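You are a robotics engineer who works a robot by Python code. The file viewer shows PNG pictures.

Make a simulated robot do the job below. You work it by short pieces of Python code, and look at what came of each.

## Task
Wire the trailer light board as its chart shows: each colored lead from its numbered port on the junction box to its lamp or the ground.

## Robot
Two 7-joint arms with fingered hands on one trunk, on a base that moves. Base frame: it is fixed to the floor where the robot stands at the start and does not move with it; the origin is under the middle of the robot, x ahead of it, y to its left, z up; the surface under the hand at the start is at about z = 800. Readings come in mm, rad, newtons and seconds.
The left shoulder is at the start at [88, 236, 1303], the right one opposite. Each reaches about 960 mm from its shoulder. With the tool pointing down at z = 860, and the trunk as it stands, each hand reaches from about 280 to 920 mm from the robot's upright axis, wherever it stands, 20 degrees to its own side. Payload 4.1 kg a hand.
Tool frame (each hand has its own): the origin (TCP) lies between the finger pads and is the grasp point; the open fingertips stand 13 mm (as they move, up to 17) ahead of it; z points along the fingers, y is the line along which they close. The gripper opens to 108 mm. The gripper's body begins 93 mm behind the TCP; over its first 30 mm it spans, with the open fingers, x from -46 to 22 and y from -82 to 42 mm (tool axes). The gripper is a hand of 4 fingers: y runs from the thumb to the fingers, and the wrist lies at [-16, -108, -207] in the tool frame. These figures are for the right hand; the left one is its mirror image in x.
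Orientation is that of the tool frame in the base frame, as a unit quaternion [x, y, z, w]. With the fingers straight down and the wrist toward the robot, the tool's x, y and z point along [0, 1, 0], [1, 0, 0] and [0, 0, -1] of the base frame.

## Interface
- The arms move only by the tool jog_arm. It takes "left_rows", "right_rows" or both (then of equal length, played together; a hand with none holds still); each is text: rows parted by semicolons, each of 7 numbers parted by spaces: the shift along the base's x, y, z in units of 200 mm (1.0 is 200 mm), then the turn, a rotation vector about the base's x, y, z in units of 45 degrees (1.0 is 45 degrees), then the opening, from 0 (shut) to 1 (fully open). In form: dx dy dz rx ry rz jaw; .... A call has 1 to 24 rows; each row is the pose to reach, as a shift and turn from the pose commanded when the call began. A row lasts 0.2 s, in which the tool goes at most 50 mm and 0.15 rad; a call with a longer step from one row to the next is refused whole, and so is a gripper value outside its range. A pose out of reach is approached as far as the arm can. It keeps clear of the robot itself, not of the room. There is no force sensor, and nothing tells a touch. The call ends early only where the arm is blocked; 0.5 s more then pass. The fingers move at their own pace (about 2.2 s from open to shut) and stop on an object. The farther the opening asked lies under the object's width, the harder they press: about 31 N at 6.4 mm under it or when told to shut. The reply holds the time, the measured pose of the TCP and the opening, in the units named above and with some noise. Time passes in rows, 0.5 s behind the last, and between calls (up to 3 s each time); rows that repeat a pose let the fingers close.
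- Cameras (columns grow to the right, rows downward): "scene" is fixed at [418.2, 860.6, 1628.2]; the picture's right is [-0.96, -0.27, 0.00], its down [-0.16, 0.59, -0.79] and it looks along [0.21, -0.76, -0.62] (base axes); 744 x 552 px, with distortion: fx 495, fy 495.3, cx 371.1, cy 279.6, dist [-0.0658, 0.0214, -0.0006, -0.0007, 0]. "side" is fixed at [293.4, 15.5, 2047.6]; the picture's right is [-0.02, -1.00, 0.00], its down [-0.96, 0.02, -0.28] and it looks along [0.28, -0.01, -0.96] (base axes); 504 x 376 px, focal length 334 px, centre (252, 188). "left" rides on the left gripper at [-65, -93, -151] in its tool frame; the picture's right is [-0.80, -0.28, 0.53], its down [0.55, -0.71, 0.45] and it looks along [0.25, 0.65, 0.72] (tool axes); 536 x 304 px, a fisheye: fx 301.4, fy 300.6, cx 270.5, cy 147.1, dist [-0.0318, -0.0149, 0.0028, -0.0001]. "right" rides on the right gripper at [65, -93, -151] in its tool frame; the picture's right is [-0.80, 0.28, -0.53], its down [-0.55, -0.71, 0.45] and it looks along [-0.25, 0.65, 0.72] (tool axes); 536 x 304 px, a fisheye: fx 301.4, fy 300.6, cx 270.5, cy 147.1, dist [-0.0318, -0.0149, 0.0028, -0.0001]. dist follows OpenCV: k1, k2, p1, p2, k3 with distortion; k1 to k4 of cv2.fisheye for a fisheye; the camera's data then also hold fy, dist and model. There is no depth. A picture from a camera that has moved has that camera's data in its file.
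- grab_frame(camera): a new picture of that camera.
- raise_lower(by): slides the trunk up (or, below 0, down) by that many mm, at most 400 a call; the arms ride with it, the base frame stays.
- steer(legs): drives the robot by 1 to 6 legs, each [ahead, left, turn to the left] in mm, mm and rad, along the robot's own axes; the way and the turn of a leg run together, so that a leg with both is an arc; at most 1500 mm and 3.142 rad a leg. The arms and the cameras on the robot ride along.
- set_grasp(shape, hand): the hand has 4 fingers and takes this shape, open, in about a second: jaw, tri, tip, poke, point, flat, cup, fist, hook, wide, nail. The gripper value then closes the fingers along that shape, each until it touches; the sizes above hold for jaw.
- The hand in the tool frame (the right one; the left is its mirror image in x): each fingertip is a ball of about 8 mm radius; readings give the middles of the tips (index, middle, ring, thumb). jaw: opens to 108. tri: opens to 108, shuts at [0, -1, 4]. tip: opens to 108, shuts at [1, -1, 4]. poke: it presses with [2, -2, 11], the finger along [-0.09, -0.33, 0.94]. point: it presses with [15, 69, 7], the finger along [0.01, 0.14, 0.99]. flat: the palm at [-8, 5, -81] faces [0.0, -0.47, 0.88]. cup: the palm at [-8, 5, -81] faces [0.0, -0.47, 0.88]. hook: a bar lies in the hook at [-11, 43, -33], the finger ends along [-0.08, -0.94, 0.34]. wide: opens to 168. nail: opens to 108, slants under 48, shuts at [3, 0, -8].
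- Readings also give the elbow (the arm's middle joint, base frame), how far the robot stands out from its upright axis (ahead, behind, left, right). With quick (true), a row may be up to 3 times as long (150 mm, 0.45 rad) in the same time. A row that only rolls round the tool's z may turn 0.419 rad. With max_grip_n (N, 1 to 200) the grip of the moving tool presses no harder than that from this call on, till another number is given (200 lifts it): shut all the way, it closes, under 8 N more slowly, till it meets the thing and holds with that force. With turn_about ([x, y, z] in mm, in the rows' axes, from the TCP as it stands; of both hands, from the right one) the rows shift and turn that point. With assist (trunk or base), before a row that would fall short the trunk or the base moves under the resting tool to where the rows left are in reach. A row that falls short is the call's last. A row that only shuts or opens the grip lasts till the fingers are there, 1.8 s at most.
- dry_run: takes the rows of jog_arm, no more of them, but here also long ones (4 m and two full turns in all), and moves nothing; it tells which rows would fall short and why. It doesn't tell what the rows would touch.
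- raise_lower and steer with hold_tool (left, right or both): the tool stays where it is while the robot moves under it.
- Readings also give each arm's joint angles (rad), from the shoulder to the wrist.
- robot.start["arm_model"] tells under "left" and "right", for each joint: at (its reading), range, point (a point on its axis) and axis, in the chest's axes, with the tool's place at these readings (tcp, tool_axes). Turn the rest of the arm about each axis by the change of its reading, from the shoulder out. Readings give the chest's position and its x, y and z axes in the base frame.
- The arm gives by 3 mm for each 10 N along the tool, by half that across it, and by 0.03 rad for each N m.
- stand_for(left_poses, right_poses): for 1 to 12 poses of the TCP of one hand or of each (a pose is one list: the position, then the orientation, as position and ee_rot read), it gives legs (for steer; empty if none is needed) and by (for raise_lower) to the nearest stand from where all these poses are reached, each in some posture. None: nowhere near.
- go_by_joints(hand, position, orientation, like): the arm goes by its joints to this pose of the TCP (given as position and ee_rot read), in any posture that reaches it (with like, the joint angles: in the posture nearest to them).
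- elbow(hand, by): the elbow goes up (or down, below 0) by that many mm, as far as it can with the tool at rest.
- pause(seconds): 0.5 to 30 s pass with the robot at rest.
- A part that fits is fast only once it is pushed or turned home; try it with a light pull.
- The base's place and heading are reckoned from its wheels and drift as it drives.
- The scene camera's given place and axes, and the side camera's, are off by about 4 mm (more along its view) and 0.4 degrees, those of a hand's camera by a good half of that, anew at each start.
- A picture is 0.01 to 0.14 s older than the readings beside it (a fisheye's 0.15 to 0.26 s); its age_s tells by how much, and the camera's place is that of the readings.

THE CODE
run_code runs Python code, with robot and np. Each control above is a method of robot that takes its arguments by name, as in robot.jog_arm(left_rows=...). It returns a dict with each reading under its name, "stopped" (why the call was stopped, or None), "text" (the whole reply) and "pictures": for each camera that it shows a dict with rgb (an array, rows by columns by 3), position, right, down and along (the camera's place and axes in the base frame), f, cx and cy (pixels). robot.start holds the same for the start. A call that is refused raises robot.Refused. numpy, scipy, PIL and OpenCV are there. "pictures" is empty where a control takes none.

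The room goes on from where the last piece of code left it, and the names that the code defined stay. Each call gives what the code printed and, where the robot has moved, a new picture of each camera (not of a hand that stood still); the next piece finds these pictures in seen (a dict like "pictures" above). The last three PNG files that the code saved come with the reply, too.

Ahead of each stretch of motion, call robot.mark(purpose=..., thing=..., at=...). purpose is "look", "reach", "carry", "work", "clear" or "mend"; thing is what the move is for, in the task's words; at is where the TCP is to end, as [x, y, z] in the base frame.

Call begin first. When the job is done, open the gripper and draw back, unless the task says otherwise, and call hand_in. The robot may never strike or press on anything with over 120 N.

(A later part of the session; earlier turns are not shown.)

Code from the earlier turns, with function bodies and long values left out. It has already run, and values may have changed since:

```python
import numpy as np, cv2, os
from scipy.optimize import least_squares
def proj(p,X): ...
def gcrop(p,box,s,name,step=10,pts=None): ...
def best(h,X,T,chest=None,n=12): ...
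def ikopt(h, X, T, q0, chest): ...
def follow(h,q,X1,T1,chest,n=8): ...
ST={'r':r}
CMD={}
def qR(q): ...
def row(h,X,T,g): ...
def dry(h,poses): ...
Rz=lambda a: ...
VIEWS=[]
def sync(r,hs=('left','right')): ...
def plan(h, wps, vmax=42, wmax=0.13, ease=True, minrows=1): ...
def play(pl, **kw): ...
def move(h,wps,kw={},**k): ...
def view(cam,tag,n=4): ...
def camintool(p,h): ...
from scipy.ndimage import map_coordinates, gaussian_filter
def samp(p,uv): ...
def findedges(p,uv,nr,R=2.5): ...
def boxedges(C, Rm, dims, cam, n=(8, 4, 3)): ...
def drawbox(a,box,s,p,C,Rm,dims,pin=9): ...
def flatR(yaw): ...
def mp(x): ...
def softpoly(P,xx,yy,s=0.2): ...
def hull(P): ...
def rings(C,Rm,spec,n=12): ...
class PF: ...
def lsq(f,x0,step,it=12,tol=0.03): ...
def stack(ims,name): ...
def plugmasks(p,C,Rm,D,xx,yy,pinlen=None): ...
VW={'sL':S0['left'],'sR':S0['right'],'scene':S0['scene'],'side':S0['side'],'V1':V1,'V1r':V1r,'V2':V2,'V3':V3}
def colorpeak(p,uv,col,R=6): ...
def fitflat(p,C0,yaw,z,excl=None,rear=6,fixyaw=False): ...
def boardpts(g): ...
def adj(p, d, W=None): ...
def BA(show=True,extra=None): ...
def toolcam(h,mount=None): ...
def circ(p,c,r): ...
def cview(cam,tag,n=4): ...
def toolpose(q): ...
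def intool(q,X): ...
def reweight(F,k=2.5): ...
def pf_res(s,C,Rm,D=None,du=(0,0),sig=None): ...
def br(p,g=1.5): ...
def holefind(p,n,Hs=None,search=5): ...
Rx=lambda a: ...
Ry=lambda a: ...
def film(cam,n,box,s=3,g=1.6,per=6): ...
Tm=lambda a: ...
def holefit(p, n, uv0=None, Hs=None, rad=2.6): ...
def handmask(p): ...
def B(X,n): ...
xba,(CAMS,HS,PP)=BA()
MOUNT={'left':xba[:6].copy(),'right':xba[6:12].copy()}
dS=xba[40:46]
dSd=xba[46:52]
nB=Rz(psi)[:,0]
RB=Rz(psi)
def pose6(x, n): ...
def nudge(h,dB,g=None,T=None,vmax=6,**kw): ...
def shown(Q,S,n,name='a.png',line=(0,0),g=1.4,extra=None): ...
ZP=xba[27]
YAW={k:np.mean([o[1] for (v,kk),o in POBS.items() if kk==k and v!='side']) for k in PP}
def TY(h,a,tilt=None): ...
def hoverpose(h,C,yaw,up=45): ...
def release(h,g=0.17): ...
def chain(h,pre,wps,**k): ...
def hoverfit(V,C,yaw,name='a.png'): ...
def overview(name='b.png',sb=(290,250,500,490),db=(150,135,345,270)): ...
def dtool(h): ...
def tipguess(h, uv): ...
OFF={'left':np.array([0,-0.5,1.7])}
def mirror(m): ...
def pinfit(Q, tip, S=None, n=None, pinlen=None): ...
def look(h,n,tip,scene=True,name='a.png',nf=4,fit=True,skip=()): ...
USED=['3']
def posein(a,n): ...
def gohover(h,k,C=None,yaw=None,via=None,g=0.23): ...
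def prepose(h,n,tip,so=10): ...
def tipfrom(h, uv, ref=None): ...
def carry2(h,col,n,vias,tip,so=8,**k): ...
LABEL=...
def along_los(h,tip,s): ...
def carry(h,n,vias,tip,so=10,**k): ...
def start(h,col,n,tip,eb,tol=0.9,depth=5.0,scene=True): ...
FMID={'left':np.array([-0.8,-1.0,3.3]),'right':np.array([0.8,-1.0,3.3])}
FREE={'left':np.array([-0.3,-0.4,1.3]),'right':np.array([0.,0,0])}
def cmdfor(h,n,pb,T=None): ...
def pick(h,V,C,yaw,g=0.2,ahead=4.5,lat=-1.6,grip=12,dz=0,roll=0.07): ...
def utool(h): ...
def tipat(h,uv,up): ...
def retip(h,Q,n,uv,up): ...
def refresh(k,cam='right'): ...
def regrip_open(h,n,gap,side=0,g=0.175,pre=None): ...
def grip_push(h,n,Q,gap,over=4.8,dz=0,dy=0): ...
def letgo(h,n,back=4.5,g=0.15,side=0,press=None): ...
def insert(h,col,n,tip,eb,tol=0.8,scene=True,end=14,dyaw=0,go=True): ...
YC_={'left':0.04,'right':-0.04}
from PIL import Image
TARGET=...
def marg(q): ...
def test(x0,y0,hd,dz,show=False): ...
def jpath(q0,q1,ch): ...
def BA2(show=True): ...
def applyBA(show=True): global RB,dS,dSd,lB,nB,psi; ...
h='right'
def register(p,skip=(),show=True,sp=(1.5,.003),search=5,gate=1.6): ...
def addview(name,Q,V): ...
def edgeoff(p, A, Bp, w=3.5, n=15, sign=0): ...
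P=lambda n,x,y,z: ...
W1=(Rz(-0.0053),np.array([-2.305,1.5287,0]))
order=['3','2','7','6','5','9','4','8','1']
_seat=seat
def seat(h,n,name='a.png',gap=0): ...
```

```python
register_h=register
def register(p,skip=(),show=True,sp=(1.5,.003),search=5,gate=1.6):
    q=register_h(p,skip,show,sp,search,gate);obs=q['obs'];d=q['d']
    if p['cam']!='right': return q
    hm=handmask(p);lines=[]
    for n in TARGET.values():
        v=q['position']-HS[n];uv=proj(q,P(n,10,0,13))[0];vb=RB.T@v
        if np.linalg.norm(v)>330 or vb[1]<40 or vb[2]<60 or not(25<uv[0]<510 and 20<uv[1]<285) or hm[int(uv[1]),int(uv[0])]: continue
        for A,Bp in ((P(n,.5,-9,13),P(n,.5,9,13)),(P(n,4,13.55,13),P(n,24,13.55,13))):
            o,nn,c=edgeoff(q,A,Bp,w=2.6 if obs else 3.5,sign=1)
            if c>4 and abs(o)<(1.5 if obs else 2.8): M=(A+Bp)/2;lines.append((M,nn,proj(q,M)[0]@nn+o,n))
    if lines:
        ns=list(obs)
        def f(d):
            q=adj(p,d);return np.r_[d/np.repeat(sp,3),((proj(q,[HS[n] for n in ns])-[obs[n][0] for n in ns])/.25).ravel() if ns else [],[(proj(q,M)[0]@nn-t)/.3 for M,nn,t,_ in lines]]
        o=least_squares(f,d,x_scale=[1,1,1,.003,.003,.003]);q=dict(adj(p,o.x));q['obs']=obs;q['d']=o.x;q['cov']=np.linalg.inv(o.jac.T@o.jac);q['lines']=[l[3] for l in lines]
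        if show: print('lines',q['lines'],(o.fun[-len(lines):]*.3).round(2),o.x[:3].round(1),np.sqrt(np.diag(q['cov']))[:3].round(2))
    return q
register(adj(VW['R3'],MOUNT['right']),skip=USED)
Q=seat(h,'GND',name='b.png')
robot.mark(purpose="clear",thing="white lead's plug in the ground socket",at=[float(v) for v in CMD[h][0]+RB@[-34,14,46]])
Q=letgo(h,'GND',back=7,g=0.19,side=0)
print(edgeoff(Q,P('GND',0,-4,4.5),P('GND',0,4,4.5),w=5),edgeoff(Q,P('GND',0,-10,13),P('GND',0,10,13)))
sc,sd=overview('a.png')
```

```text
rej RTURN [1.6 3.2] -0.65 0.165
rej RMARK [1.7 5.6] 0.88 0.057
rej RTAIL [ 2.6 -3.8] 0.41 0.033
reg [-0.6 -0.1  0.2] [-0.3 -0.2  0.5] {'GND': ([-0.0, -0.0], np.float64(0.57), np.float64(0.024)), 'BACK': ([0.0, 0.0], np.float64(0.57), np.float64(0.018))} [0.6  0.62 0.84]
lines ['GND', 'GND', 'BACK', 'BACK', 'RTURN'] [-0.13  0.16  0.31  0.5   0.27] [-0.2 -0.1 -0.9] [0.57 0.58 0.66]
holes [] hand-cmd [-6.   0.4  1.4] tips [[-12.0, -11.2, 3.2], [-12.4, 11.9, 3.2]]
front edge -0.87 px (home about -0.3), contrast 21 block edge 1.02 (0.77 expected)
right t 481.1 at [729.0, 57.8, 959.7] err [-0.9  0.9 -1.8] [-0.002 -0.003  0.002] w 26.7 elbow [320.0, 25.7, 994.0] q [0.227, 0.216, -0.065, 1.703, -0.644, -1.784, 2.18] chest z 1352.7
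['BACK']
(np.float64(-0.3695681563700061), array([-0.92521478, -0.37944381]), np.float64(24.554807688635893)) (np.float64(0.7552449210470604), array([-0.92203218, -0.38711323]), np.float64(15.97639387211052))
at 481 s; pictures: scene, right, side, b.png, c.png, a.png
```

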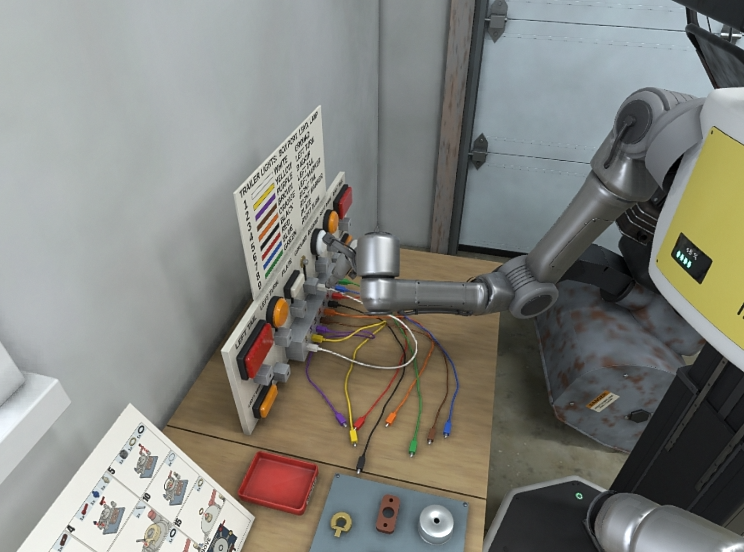

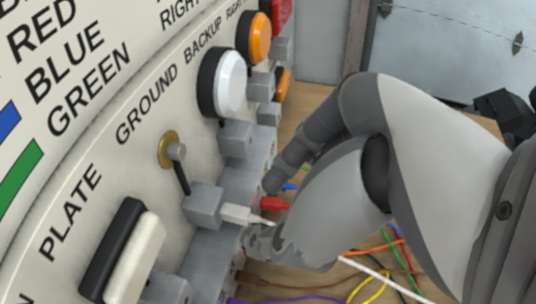

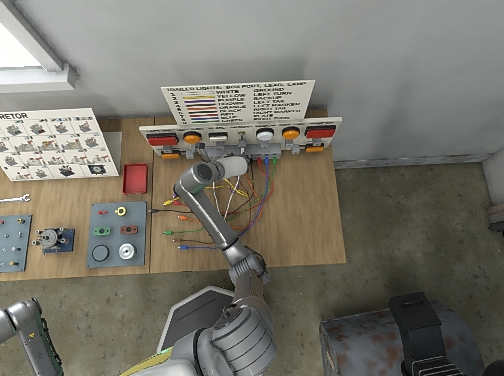

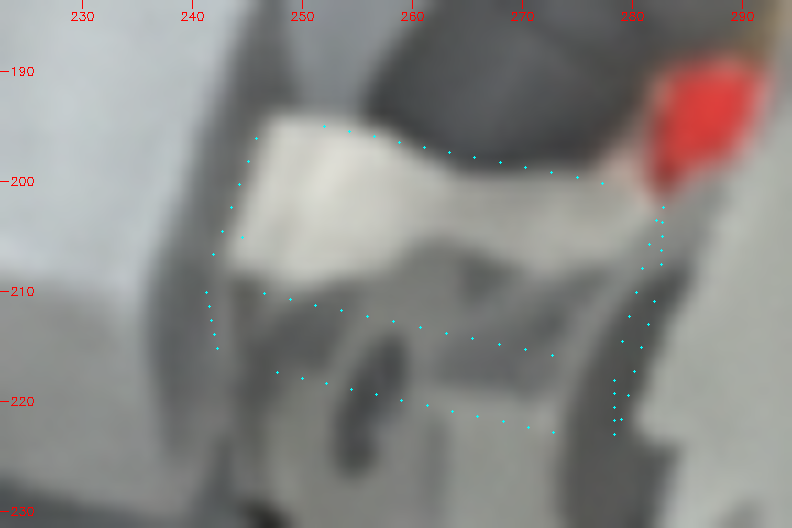

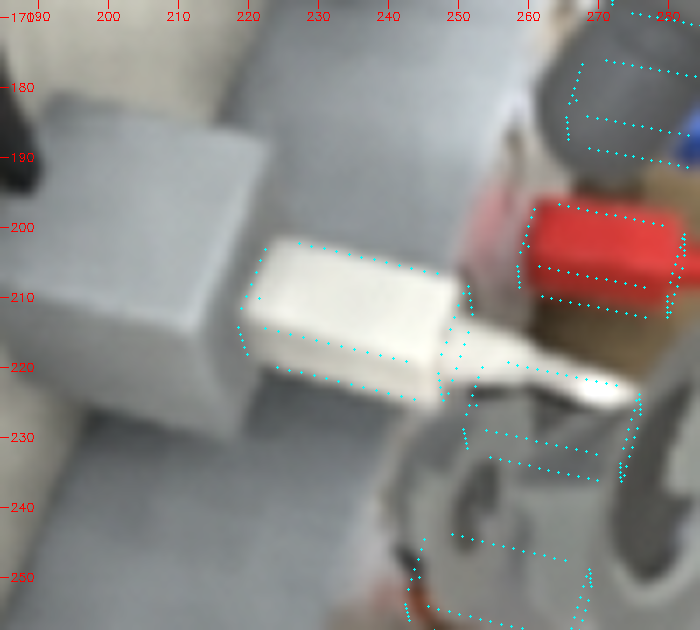

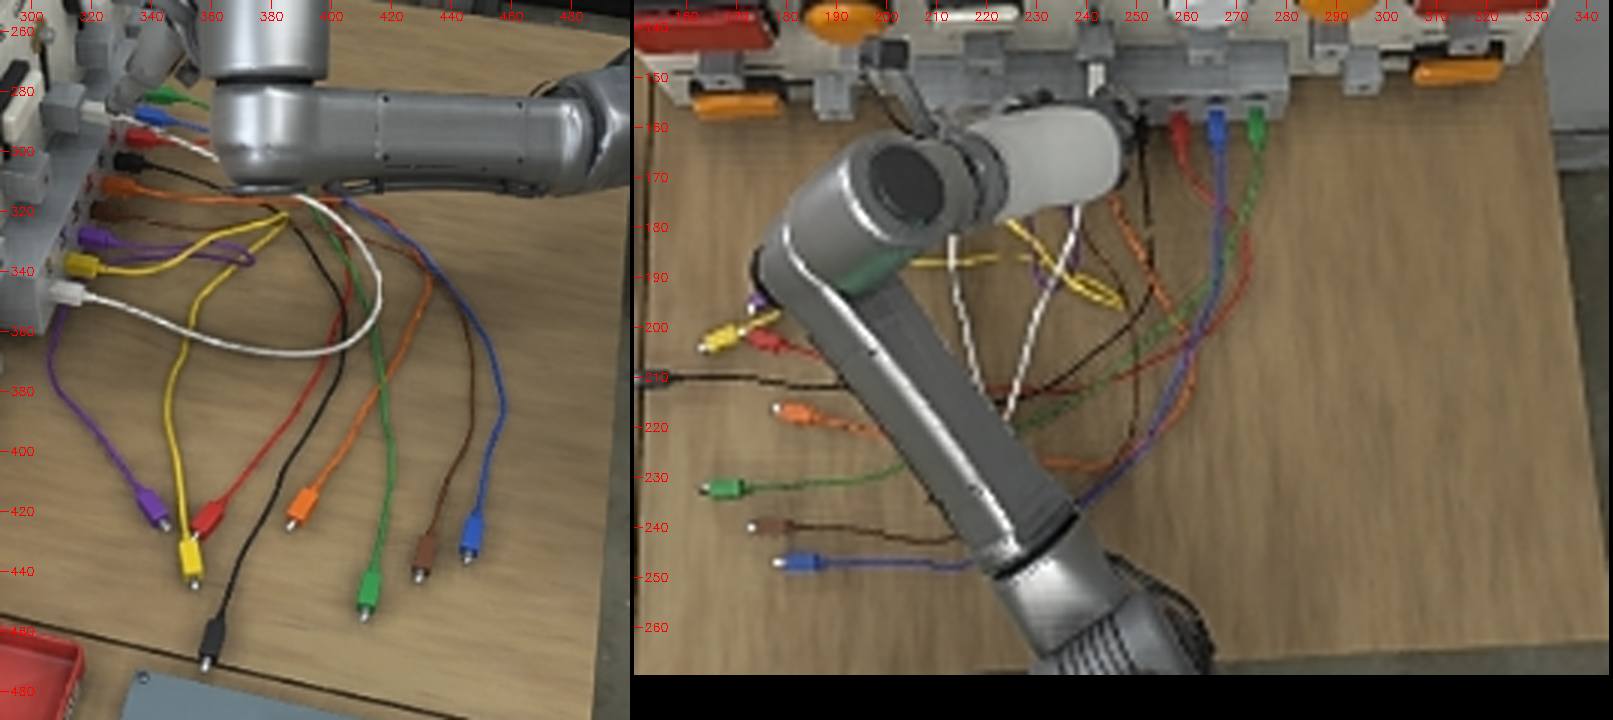

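```python
YC_['right']=-0.015
def insert(h,col,n,tip,eb,tol=0.8,scene=True,end=16,dyaw=0,go=True,lat=0,drop=3.0):
    robot.mark(purpose="work",thing=f"{col} lead's plug into {LABEL[n]}",at=[float(v) for v in CMD[h][0]+(9.6-eb[0])*nB])
    aim=np.array([0,0,-0.2])
    for it in range(4):
        e=eb-aim
        if np.hypot(e[1],e[2])<=tol and eb[0]>-3 and not(dyaw and it==0): break
        fw=max(-1.5-eb[0],0);X,T,_=CMD[h];T2=Rz(dyaw)@T if it==0 else T
        X2=X+RB@[fw,-0.9*e[1],-0.9*e[2]]+T@tip-T2@tip
        move(h,[(X2,T2,0)],vmax=3);Q,_,eb=look(h,n,tip,fit=False,name='b.png',scene=scene)
    e=eb-aim
    if np.hypot(e[1],e[2])>tol+0.3 or not go: print('not pushed');return None,eb
    X,T,_=CMD[h];Pt=lambda d,y,z:X+RB@[d-eb[0],y*lat-0.9*e[1],z*drop-0.7*e[2]]
    move(h,[(Pt(3.5,0.3,-0.17),T,0),(Pt(9,0.8,-0.7),T,0),(Pt(end,1,-1),T,0)],vmax=2.8)
    print(ST['r'][h+'_fingertips'])
    return seat(h,n),eb
def refit(cs,sc):
    for c in cs:
        C,yaw,e,F=fitflat(sc,PP[c,'L'],YAW[c,'L'],ZP);print(c,C.round(1),round(yaw,2),round(e,1));PP[c,'L']=C;YAW[c,'L']=yaw
refit(['blue','brown','green','orange','black','purple','yellow'],sc)
VH,Cg,yg=gohover(h,('blue','L'),g=0.21)
```

```text
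blue [428.9 270.3 806.2] 1.52 4.1
brown [455.  291.6 806.2] 1.56 4.3
green [485.3 327.7 806.2] 1.57 3.7
orange [540.9 277.4 806.2] 1.3 5.0
black [570.8 386.3 806.2] 1.55 7.6
purple [636.4 303.5 806.2] 2.39 3.6
yellow [600.3 334.7 806.2] 2.01 9.0
right t 484.5 at [405.7, 250.1, 852.1] err [-0.   0.7  0.6] [-0.006  0.    -0.005] w 21.9 elbow [115.3, -158.2, 1025.4] q [-0.431, 0.464, -0.726, 2.145, -0.534, -0.845, 1.688] chest z 1352.8
plug [429.2 270.  806.2] yaw 1.584 rms 2.53 hand-cmd [1.  2.8 0.6]
at 484 s; pictures: scene, right, side, a.png
```

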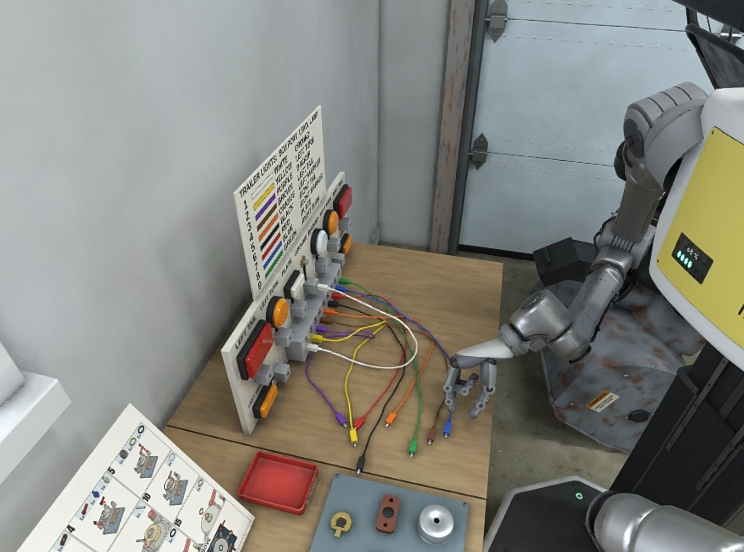

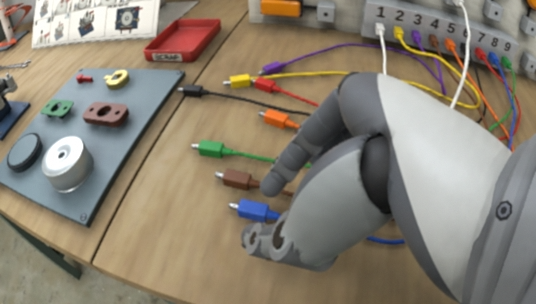

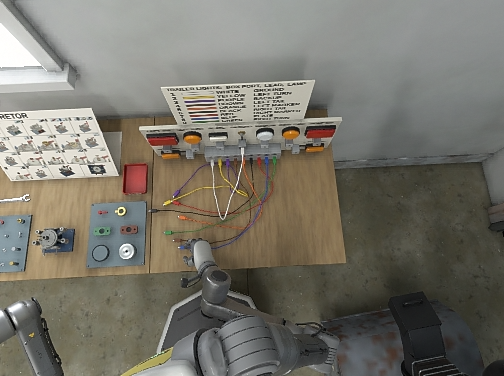

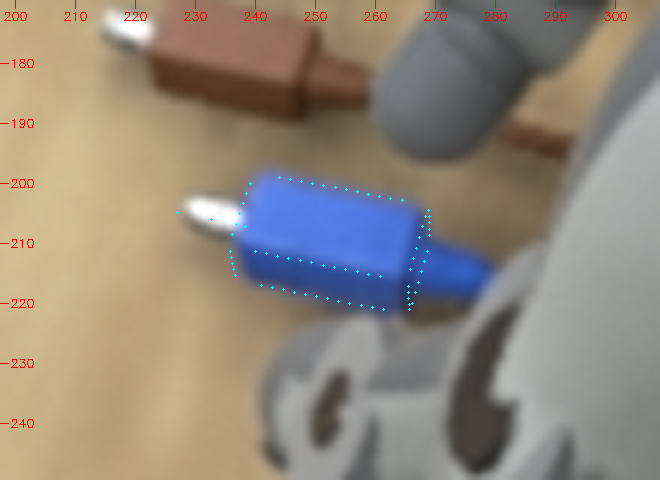

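```python
VG=pick(h,VH,Cg,yg,ahead=5,dz=0.3,lat=-0.9,g=0.19)
```

```text
right t 487.2 at [431.2, 264.8, 811.0] err [1.1 1.1 0. ] [-0.003 -0.004 -0.003] w 8.6 elbow [158.3, -151.1, 1016.6] q [-0.323, 0.483, -0.726, 2.018, -0.389, -0.798, 1.686] chest z 1352.8
[[1.2, 10.2, 4.0], [-8.7, -3.6, -56.0], [-27.0, -7.5, -63.6], [-0.7, -12.0, 3.3]] hand z 811.5
at 487 s; pictures: scene, right, side, a.png
```

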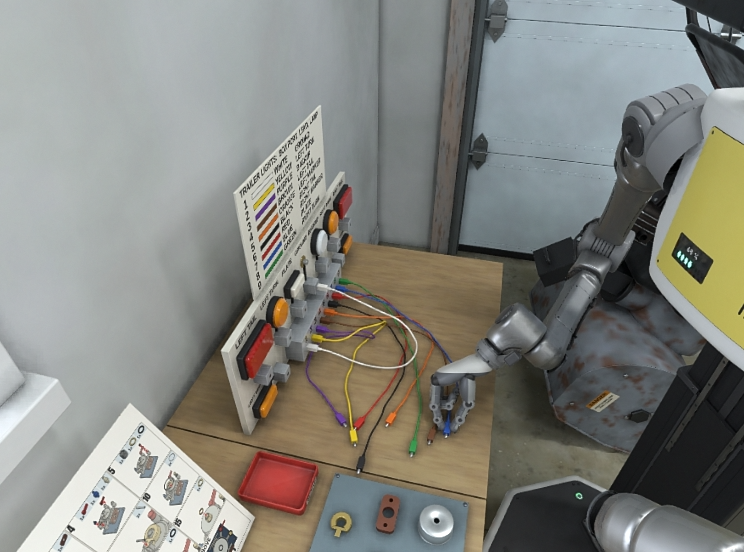

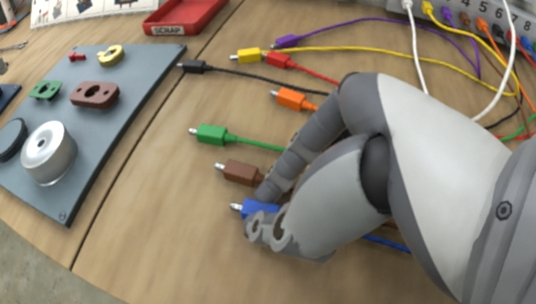

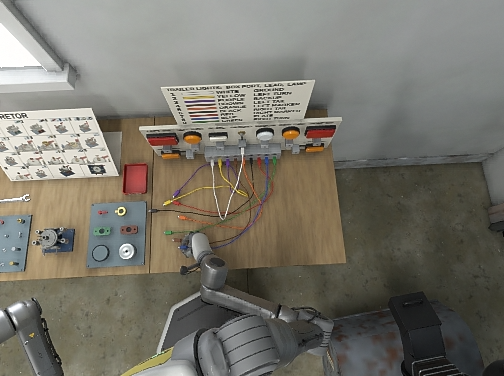

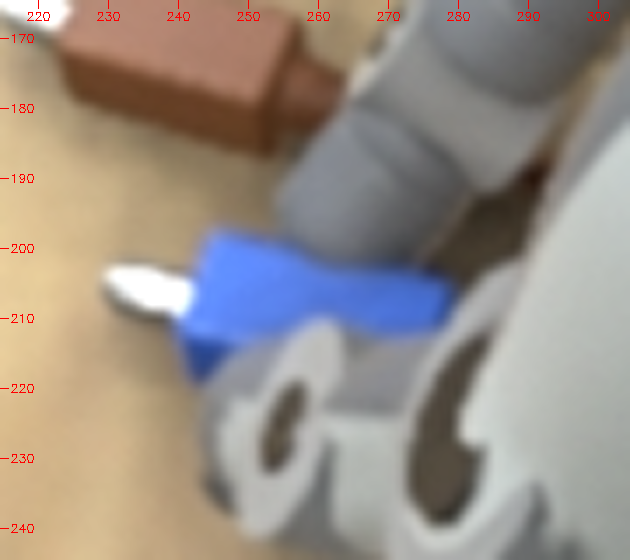

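```python
UPT=-5.7;TIPT=tipat(h,(229.3,205.0),UPT);print(TIPT.round(1))
OFF['right']=np.array([0.0,1.6,0.0])
Q,_,eb=carry2(h,'blue','PLATE',[((450,230,900),1.35),((520,150,965),0.75),((650,120,940),0.15)],TIPT,so=6)
```

```text
[17.1 -1.4 18.9]
20 every row is in reach
right t 491.7 at [740.3, 122.4, 916.8] err [-0.4  1.2 -0.4] [-0.002  0.005 -0.002] w 6.3 elbow [327.8, 56.9, 998.9] q [0.291, 0.164, -0.161, 1.508, -0.656, -1.731, 2.325] chest z 1353.0
holes ['PLATE'] d [ 0.2  0.7 -1.3] hand-cmd [-0.8  3.9 -0.4] [-4. -1.  1.] rigid tip [-6.79  2.33 -0.39]
at 492 s; pictures: scene, right, side, a.png
```

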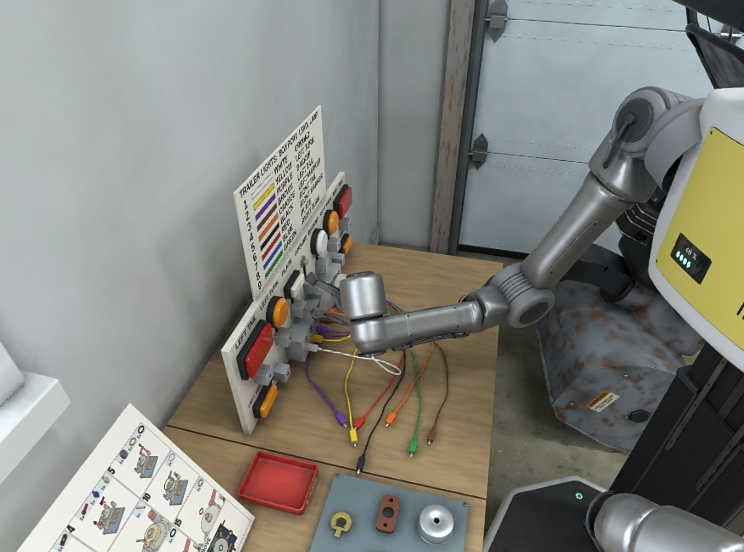

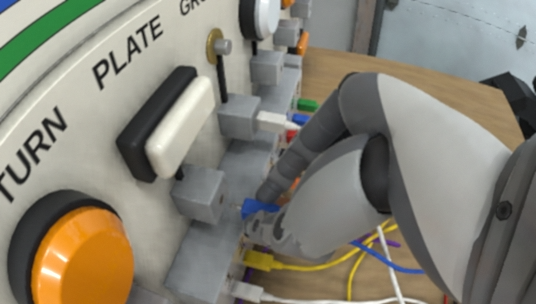

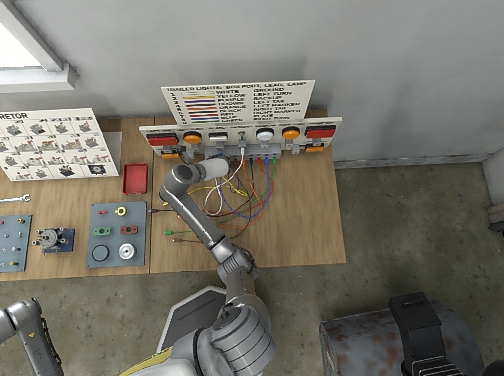

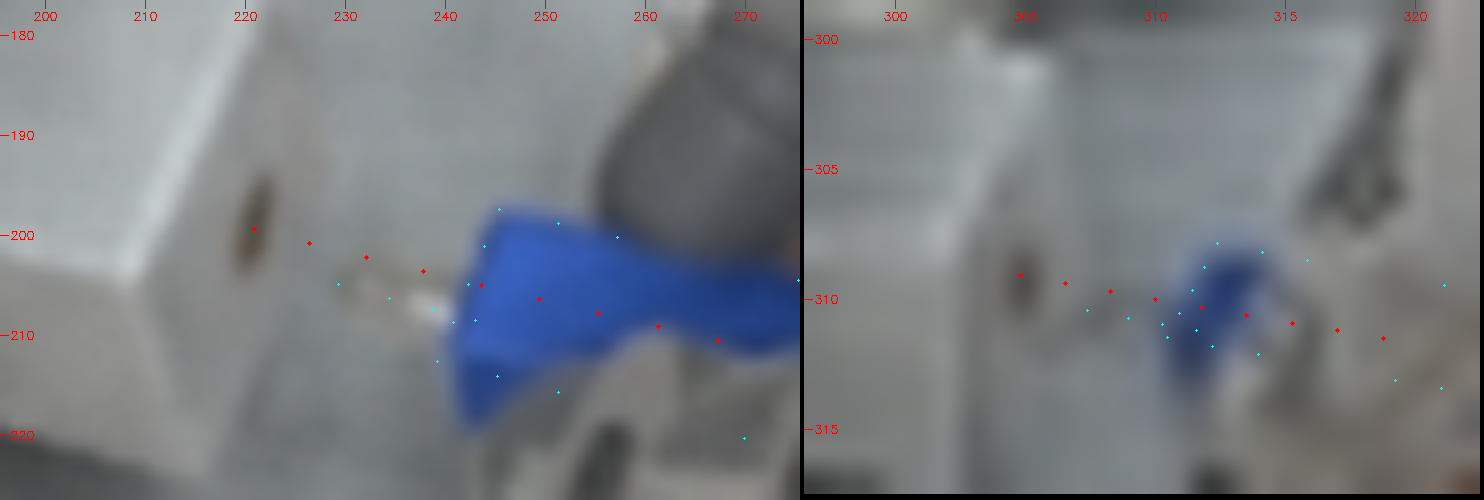

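```python
Q,eb=insert(h,'blue','PLATE',TIPT,eb,end=15.5,dyaw=-0.025,drop=2.6)
```

```text
right t 492.8 at [746.5, 120.1, 916.9] err [ 0.5  0.3 -0.5] [-0.001  0.003  0.   ] w 7.9 elbow [335.0, 61.3, 1003.6] q [0.307, 0.164, -0.148, 1.484, -0.656, -1.737, 2.335] chest z 1353.0
holes [] d [ 0.3 -0.6 -1.7] hand-cmd [-0.7  2.7 -0.8] [-6.  4.  2.] rigid tip [-1.44 -0.98 -0.73]
right t 493.5 at [746.4, 121.0, 917.3] err [ 0.4  0.3 -0.5] [-0.001  0.003  0.   ] w 7.6 elbow [339.6, 61.9, 1000.1] q [0.309, 0.164, -0.148, 1.48, -0.656, -1.735, 2.337] chest z 1353.0
holes [] d [ 0.3 -0.5 -1.1] hand-cmd [-0.2  1.9 -0.9] [-5.  1.  3.] rigid tip [-0.95 -0.81 -0.33]
right t 494.2 at [745.9, 122.5, 918.7] err [-0.   1.   0.7] [-0.004  0.002  0.004] w 7.3 elbow [334.9, 61.4, 1002.1] q [0.309, 0.161, -0.15, 1.485, -0.66, -1.74, 2.334] chest z 1353.0
holes [] d [-1.1 -0.  -1.6] hand-cmd [-1.5  2.8  0.6] [-4.  2.  4.] rigid tip [-2.23  0.78  1.31]
right t 494.9 at [746.8, 120.9, 916.0] err [ 0.1  0.1 -0.6] [-0.003  0.002 -0.   ] w 6.1 elbow [337.4, 60.8, 1003.0] q [0.309, 0.162, -0.148, 1.478, -0.658, -1.733, 2.337] chest z 1353.0
holes [] d [-0.3 -0.2 -0. ] hand-cmd [-1.1  2.3 -0.1] [-6.  3.  3.] rigid tip [-1.09 -0.41 -0.77]
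right t 497.0 at [761.1, 122.6, 914.6] err [-2.2  1.1  0.2] [-0.003  0.002 -0.   ] w 7.3 elbow [352.2, 59.1, 1008.1] q [0.342, 0.182, -0.152, 1.422, -0.63, -1.717, 2.356] chest z 1352.8
[[2.2, 7.6, 3.2], [-9.3, -2.9, -63.1], [-26.9, -5.2, -70.7], [0.6, -8.6, 2.3]]
holes [] hand-cmd [-3.1  2.6  0.4] tips [[-8.0, -8.0, 1.9], [-9.3, 8.3, 1.7]]
front edge 4.31 px (home about -0.3), contrast 19 block edge 0.84 (0.77 expected)
at 497 s; pictures: scene, right, side, b.png, a.png
```

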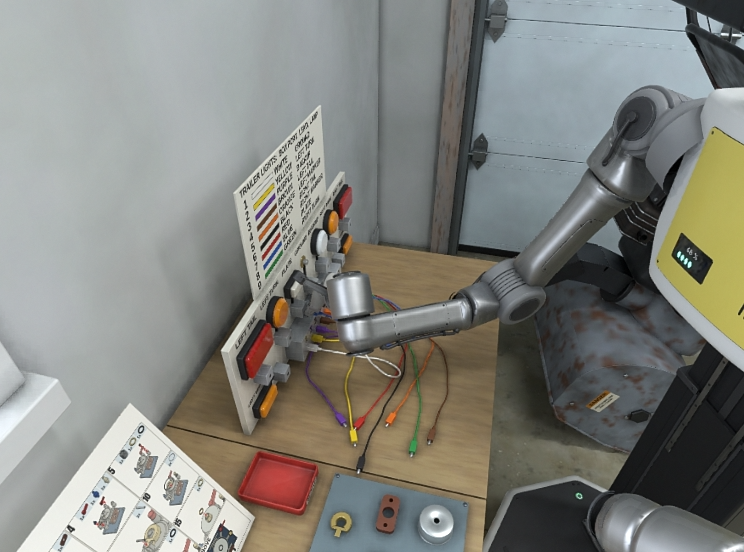

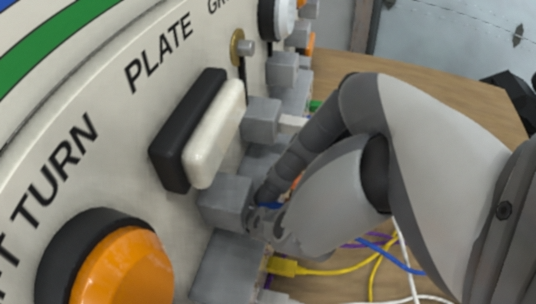

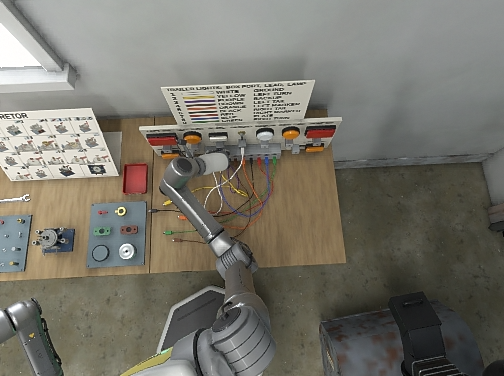

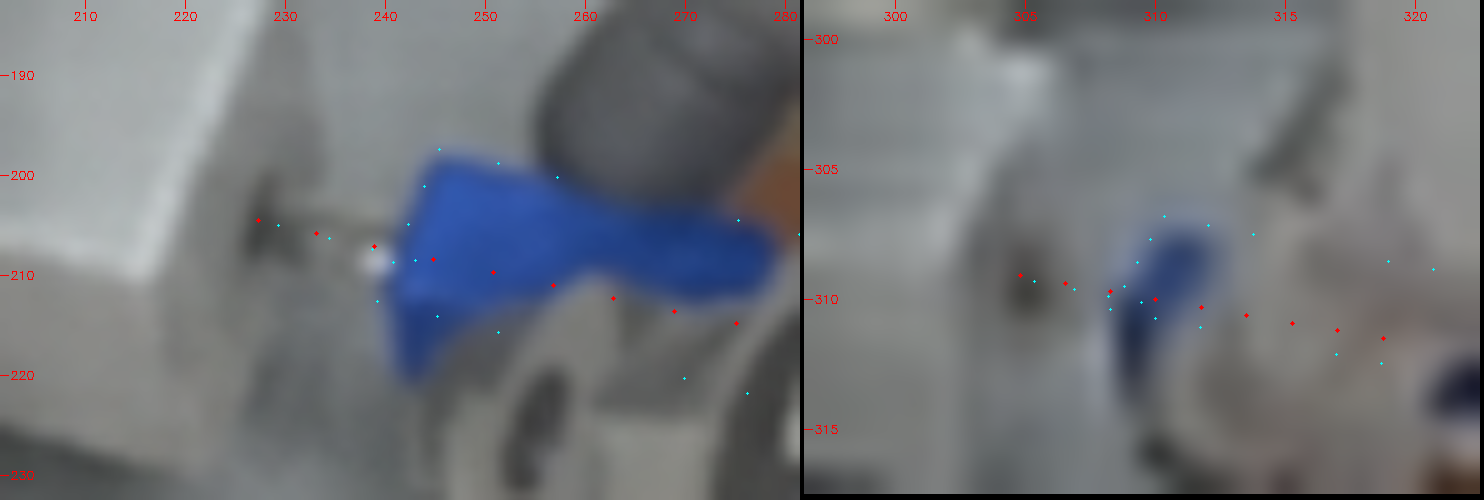

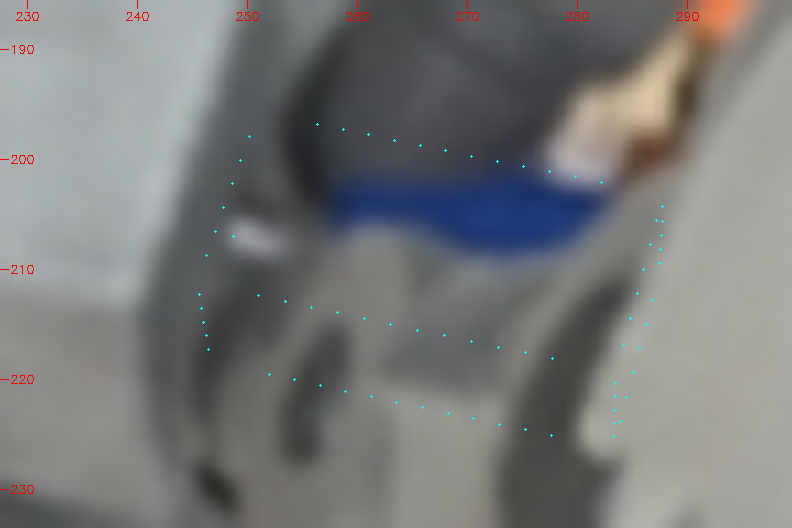

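```python
V=cview(h,'x',10);Q=register(V,skip=USED+['PLATE']);S=adj(view('scene','x',10),dS);D=adj(view('side','x',10),dSd)
a=gcrop(np.clip((V['frgb']-15)*2.6,0,255).astype(np.uint8),(230,180,310,235),12,None,5,pts=proj(Q,[P('PLATE',-t,0,0) for t in range(0,41,5)]))
b=gcrop(br(S,1.6),(298,298,338,322),24,None,5,pts=proj(S,[P('PLATE',-t,0,0) for t in range(0,41,5)]))
stack([a,b],'a.png');Image.fromarray(br(V,1.3)).resize((1340,760),Image.LANCZOS).save('b.png')
```

```text
rej BACK [ 4.4 -3. ] 1.21 0.113
reg [0. 0. 0.] [0. 0. 0.] {} None
lines ['GND', 'GND', 'BACK', 'BACK', 'PLATE', 'PLATE'] [-0.14 -0.26  0.29  0.28 -0.08  0.05] [ 0.2 -0.2 -0.7] [0.53 0.57 0.71]
at 497 s; pictures: a.png, b.png
```

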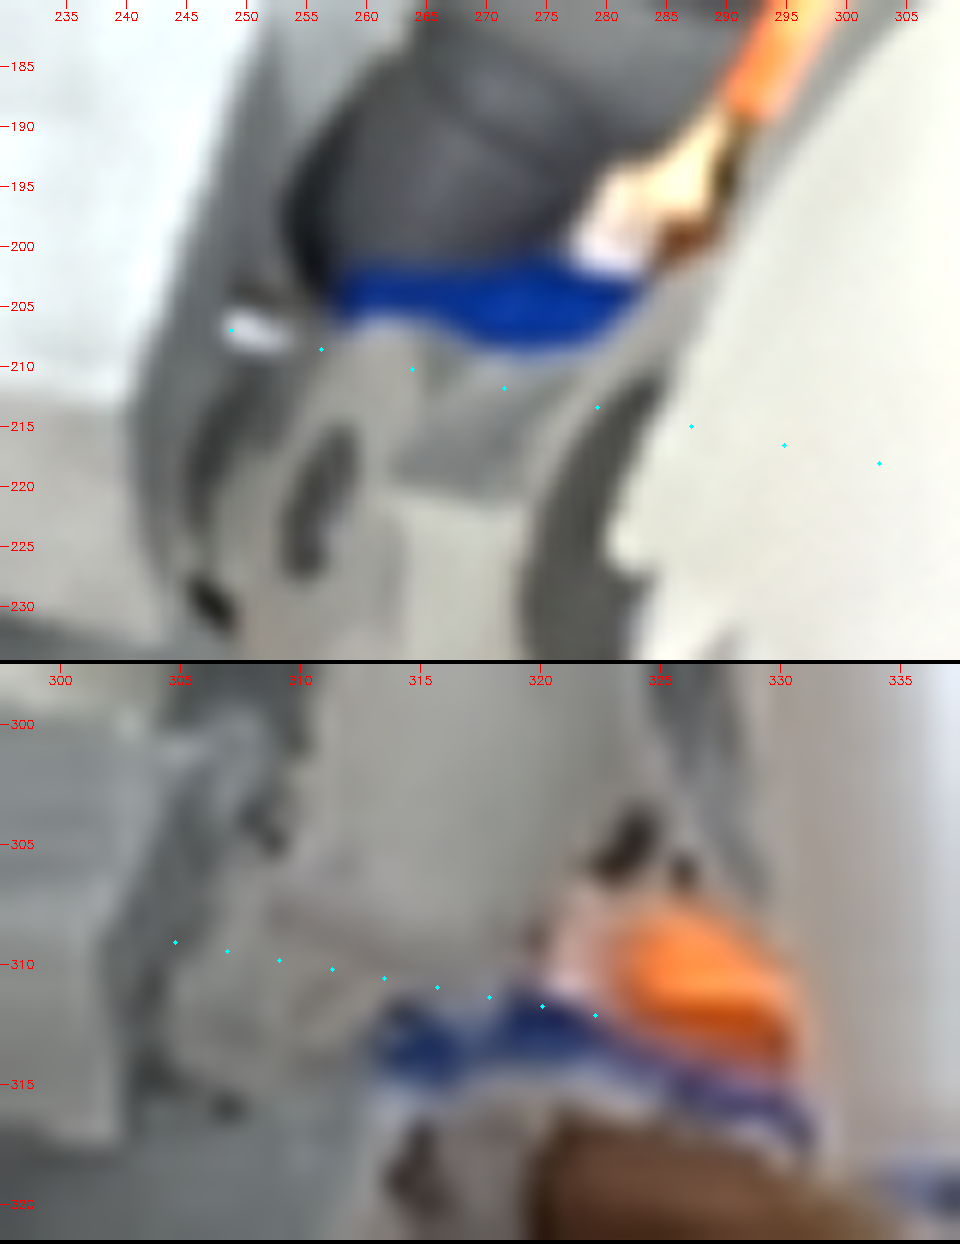

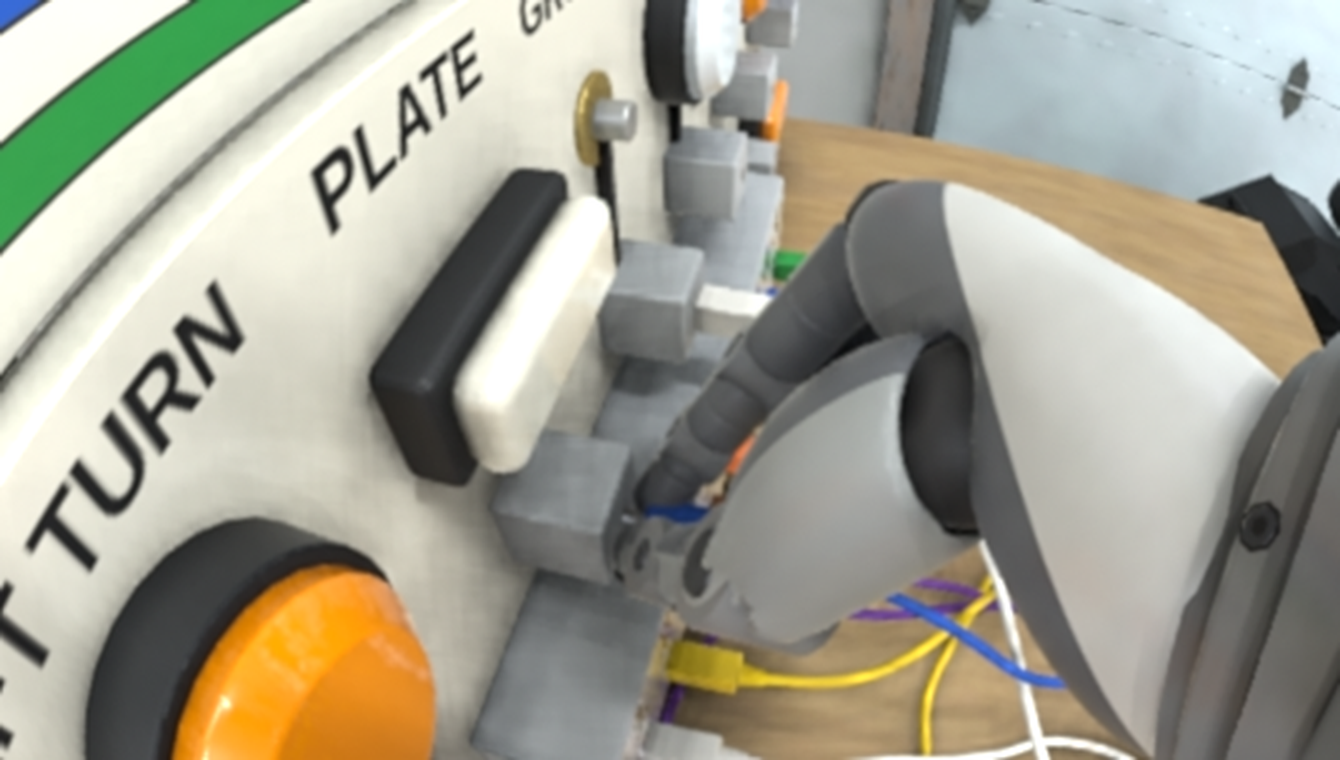

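```python
print([(p['tag'],p['state']['clock']) for p in VIEWS if p['cam']=='left' and p['state']['left_width']>12 and p['tag']!='hover'])
ims=[]
for p in VIEWS:
    if p['cam']=='left' and p['tag'] in('seat6','seat9') and p['state']['clock'] in(263.0,338.2,334.6):
        n=p['tag'][4:];q=register(adj(p,MOUNT['left'],W1),skip=order[:order.index(n)+1],show=False)
        c=proj(q,HS[n]-10*nB)[0].round().astype(int);bx=(c[0]-40,c[1]-20,c[0]+30,c[1]+20)
        ims.append(gcrop(br(q,1.7),bx,10,None,pts=proj(q,[P(n,-t,y,4.5) for t in (0,3,6,9) for y in(-6,-3,0,3,6)])))
stack(ims,'a.png')
```

```text
[('afterturn', 7.6), ('approach1', 14.7), ('hover1', 19.1), ('pregrasp', 24.1), ('down', 28.4), ('after2', 153.7), ('at7', 205.2), ('after7', 222.1), ('seat6', 263.0), ('after6', 276.1), ('after5', 309.5), ('seat9', 338.2), ('seat9', 342.5), ('after9', 346.6), ('after4', 376.8), ('after8', 414.5), ('after1', 446.5)]
at 497 s; pictures: a.png
```

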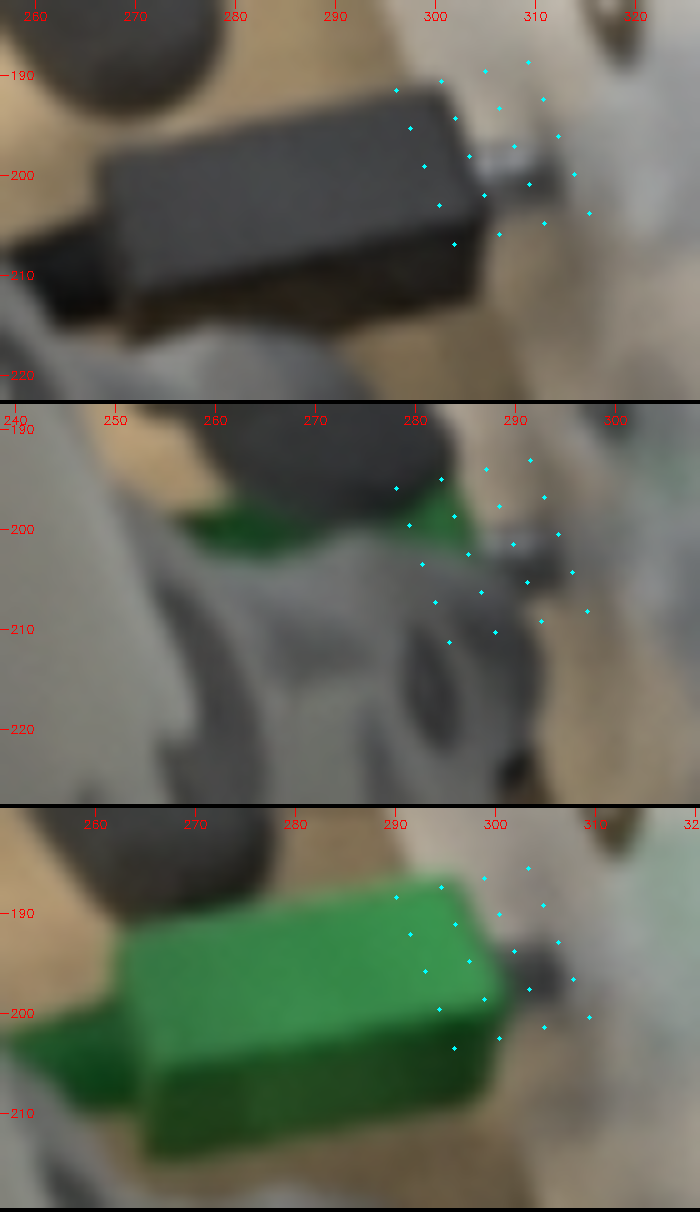

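```python
FREE['right']=np.array([-0.8,2.4,-0.3]);FMID['right']=np.array([0.6,-0.4,3.3])
robot.mark(purpose="mend",thing="blue lead's plug, half in the plate socket",at=[float(v) for v in cmdfor(h,'PLATE',[-23,0,-1])])
play({h:regrip_open(h,'PLATE',6,side=0,g=0.18,pre=[-1.5,0,0])});print(ST['r'][h+'_fingertips'])
Q=seat(h,'PLATE',gap=6)
```

```text
right t 499.9 at [744.7, 120.7, 912.2] err [-2.2 -0.6 -0.9] [-0.003  0.002 -0.   ] w 20.4 elbow [337.6, 59.3, 1001.0] q [0.305, 0.169, -0.157, 1.475, -0.649, -1.731, 2.349] chest z 1352.4
[[1.3, 16.4, 4.5], [-8.7, -4.7, -51.6], [-27.1, -8.5, -59.1], [-1.0, -17.9, 3.0]]
holes [] hand-cmd [-0.2  1.1 -0. ] tips [[-21.7, -18.1, -1.2], [-23.3, 16.2, -1.5]]
front edge 5.22 px (home about -0.3), contrast 17 block edge 0.78 (0.77 expected)
at 500 s; pictures: scene, right, side, a.png
```

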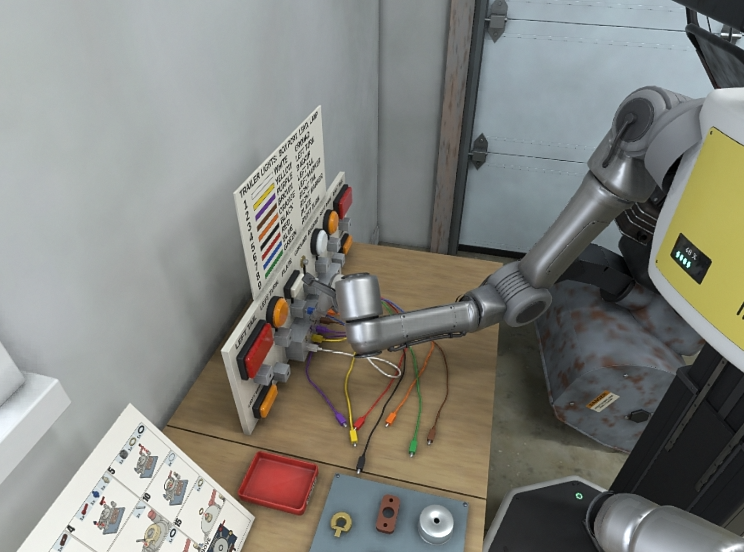

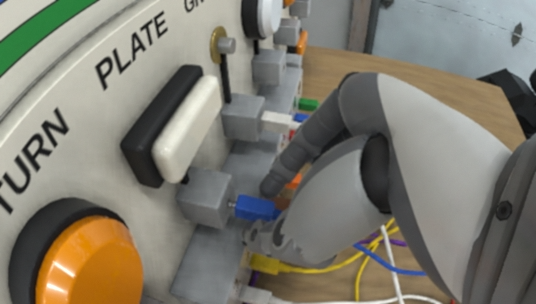

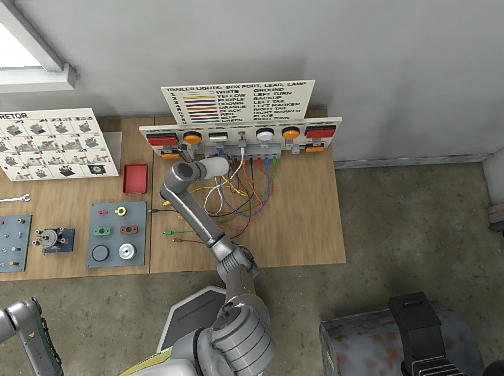

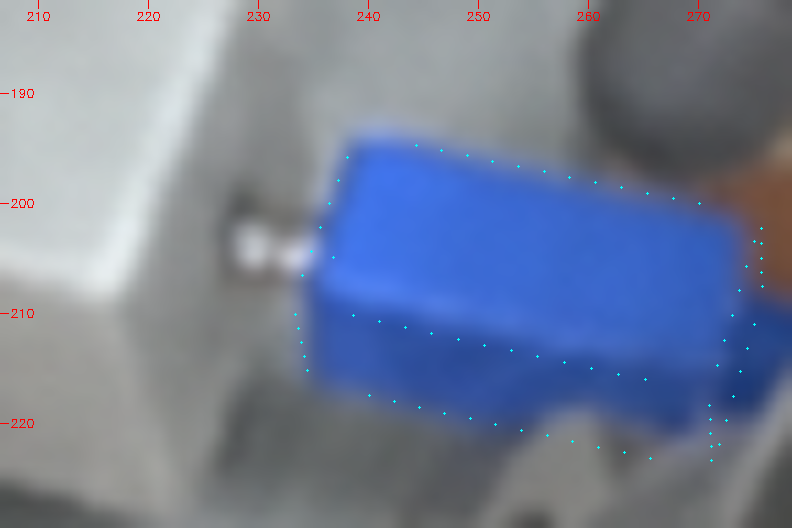

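```python
robot.mark(purpose="work",thing="blue lead's plug into the plate lamp's socket",at=[float(v) for v in CMD[h][0]+6*nB])
def seat(h,n,name='a.png',gap=0):
    Q=_seat(h,n,name,gap)
    g=Q['frgb'];U=proj(Q,np.linspace(P(n,0,-3,4.5),P(n,0,3,4.5),9));t=U[-1]-U[0];t/=np.linalg.norm(t);nn=np.array([-t[1],t[0]]);s=np.arange(-14,2.6,.1)
    pr=np.array([np.mean([map_coordinates(g[...,c],[u[1]+s*nn[1],u[0]+s*nn[0]],order=3,mode='nearest') for u in U],0) for c in range(3)]).T
    d=np.linalg.norm(np.gradient(pr,s,axis=0),axis=1);k=np.argmax(d);m=(np.abs(s-s[k])<1.2)*np.maximum(d-0.5*d[k],0)
    b=edgeoff(Q,P(n,0,-10,13),P(n,0,10,13),w=2.5,sign=1)
    print(f'front edge {(m@s)/m.sum():.2f} px (home -0.3..-1), contrast {d[k]:.0f}, block edge {b[0]:.2f} (0.77)');return Q
Q=grip_push(h,'PLATE',Q,6,over=6.2);print(ST['r'][h+'_fingertips'])
```

```text
right t 502.6 at [752.7, 124.4, 913.5] err [-6.4  1.5  0.5] [-0.002  0.005  0.004] w 9.3 elbow [344.9, 64.1, 1008.6] q [0.332, 0.169, -0.15, 1.438, -0.642, -1.721, 2.351] chest z 1351.7
holes ['RTURN'] hand-cmd [-4.5  1.8 -1.8] tips [[-14.3, -12.4, -3.2], [-13.7, 10.5, -2.0]]
front edge -2.23 px (home -0.3..-1), contrast 18, block edge 0.81 (0.77)
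[[0.8, 12.7, 4.1], [-8.2, -1.9, -64.1], [-26.0, -3.9, -71.0], [1.4, -10.2, 3.0]]
at 503 s; pictures: scene, right, side, a.png
```

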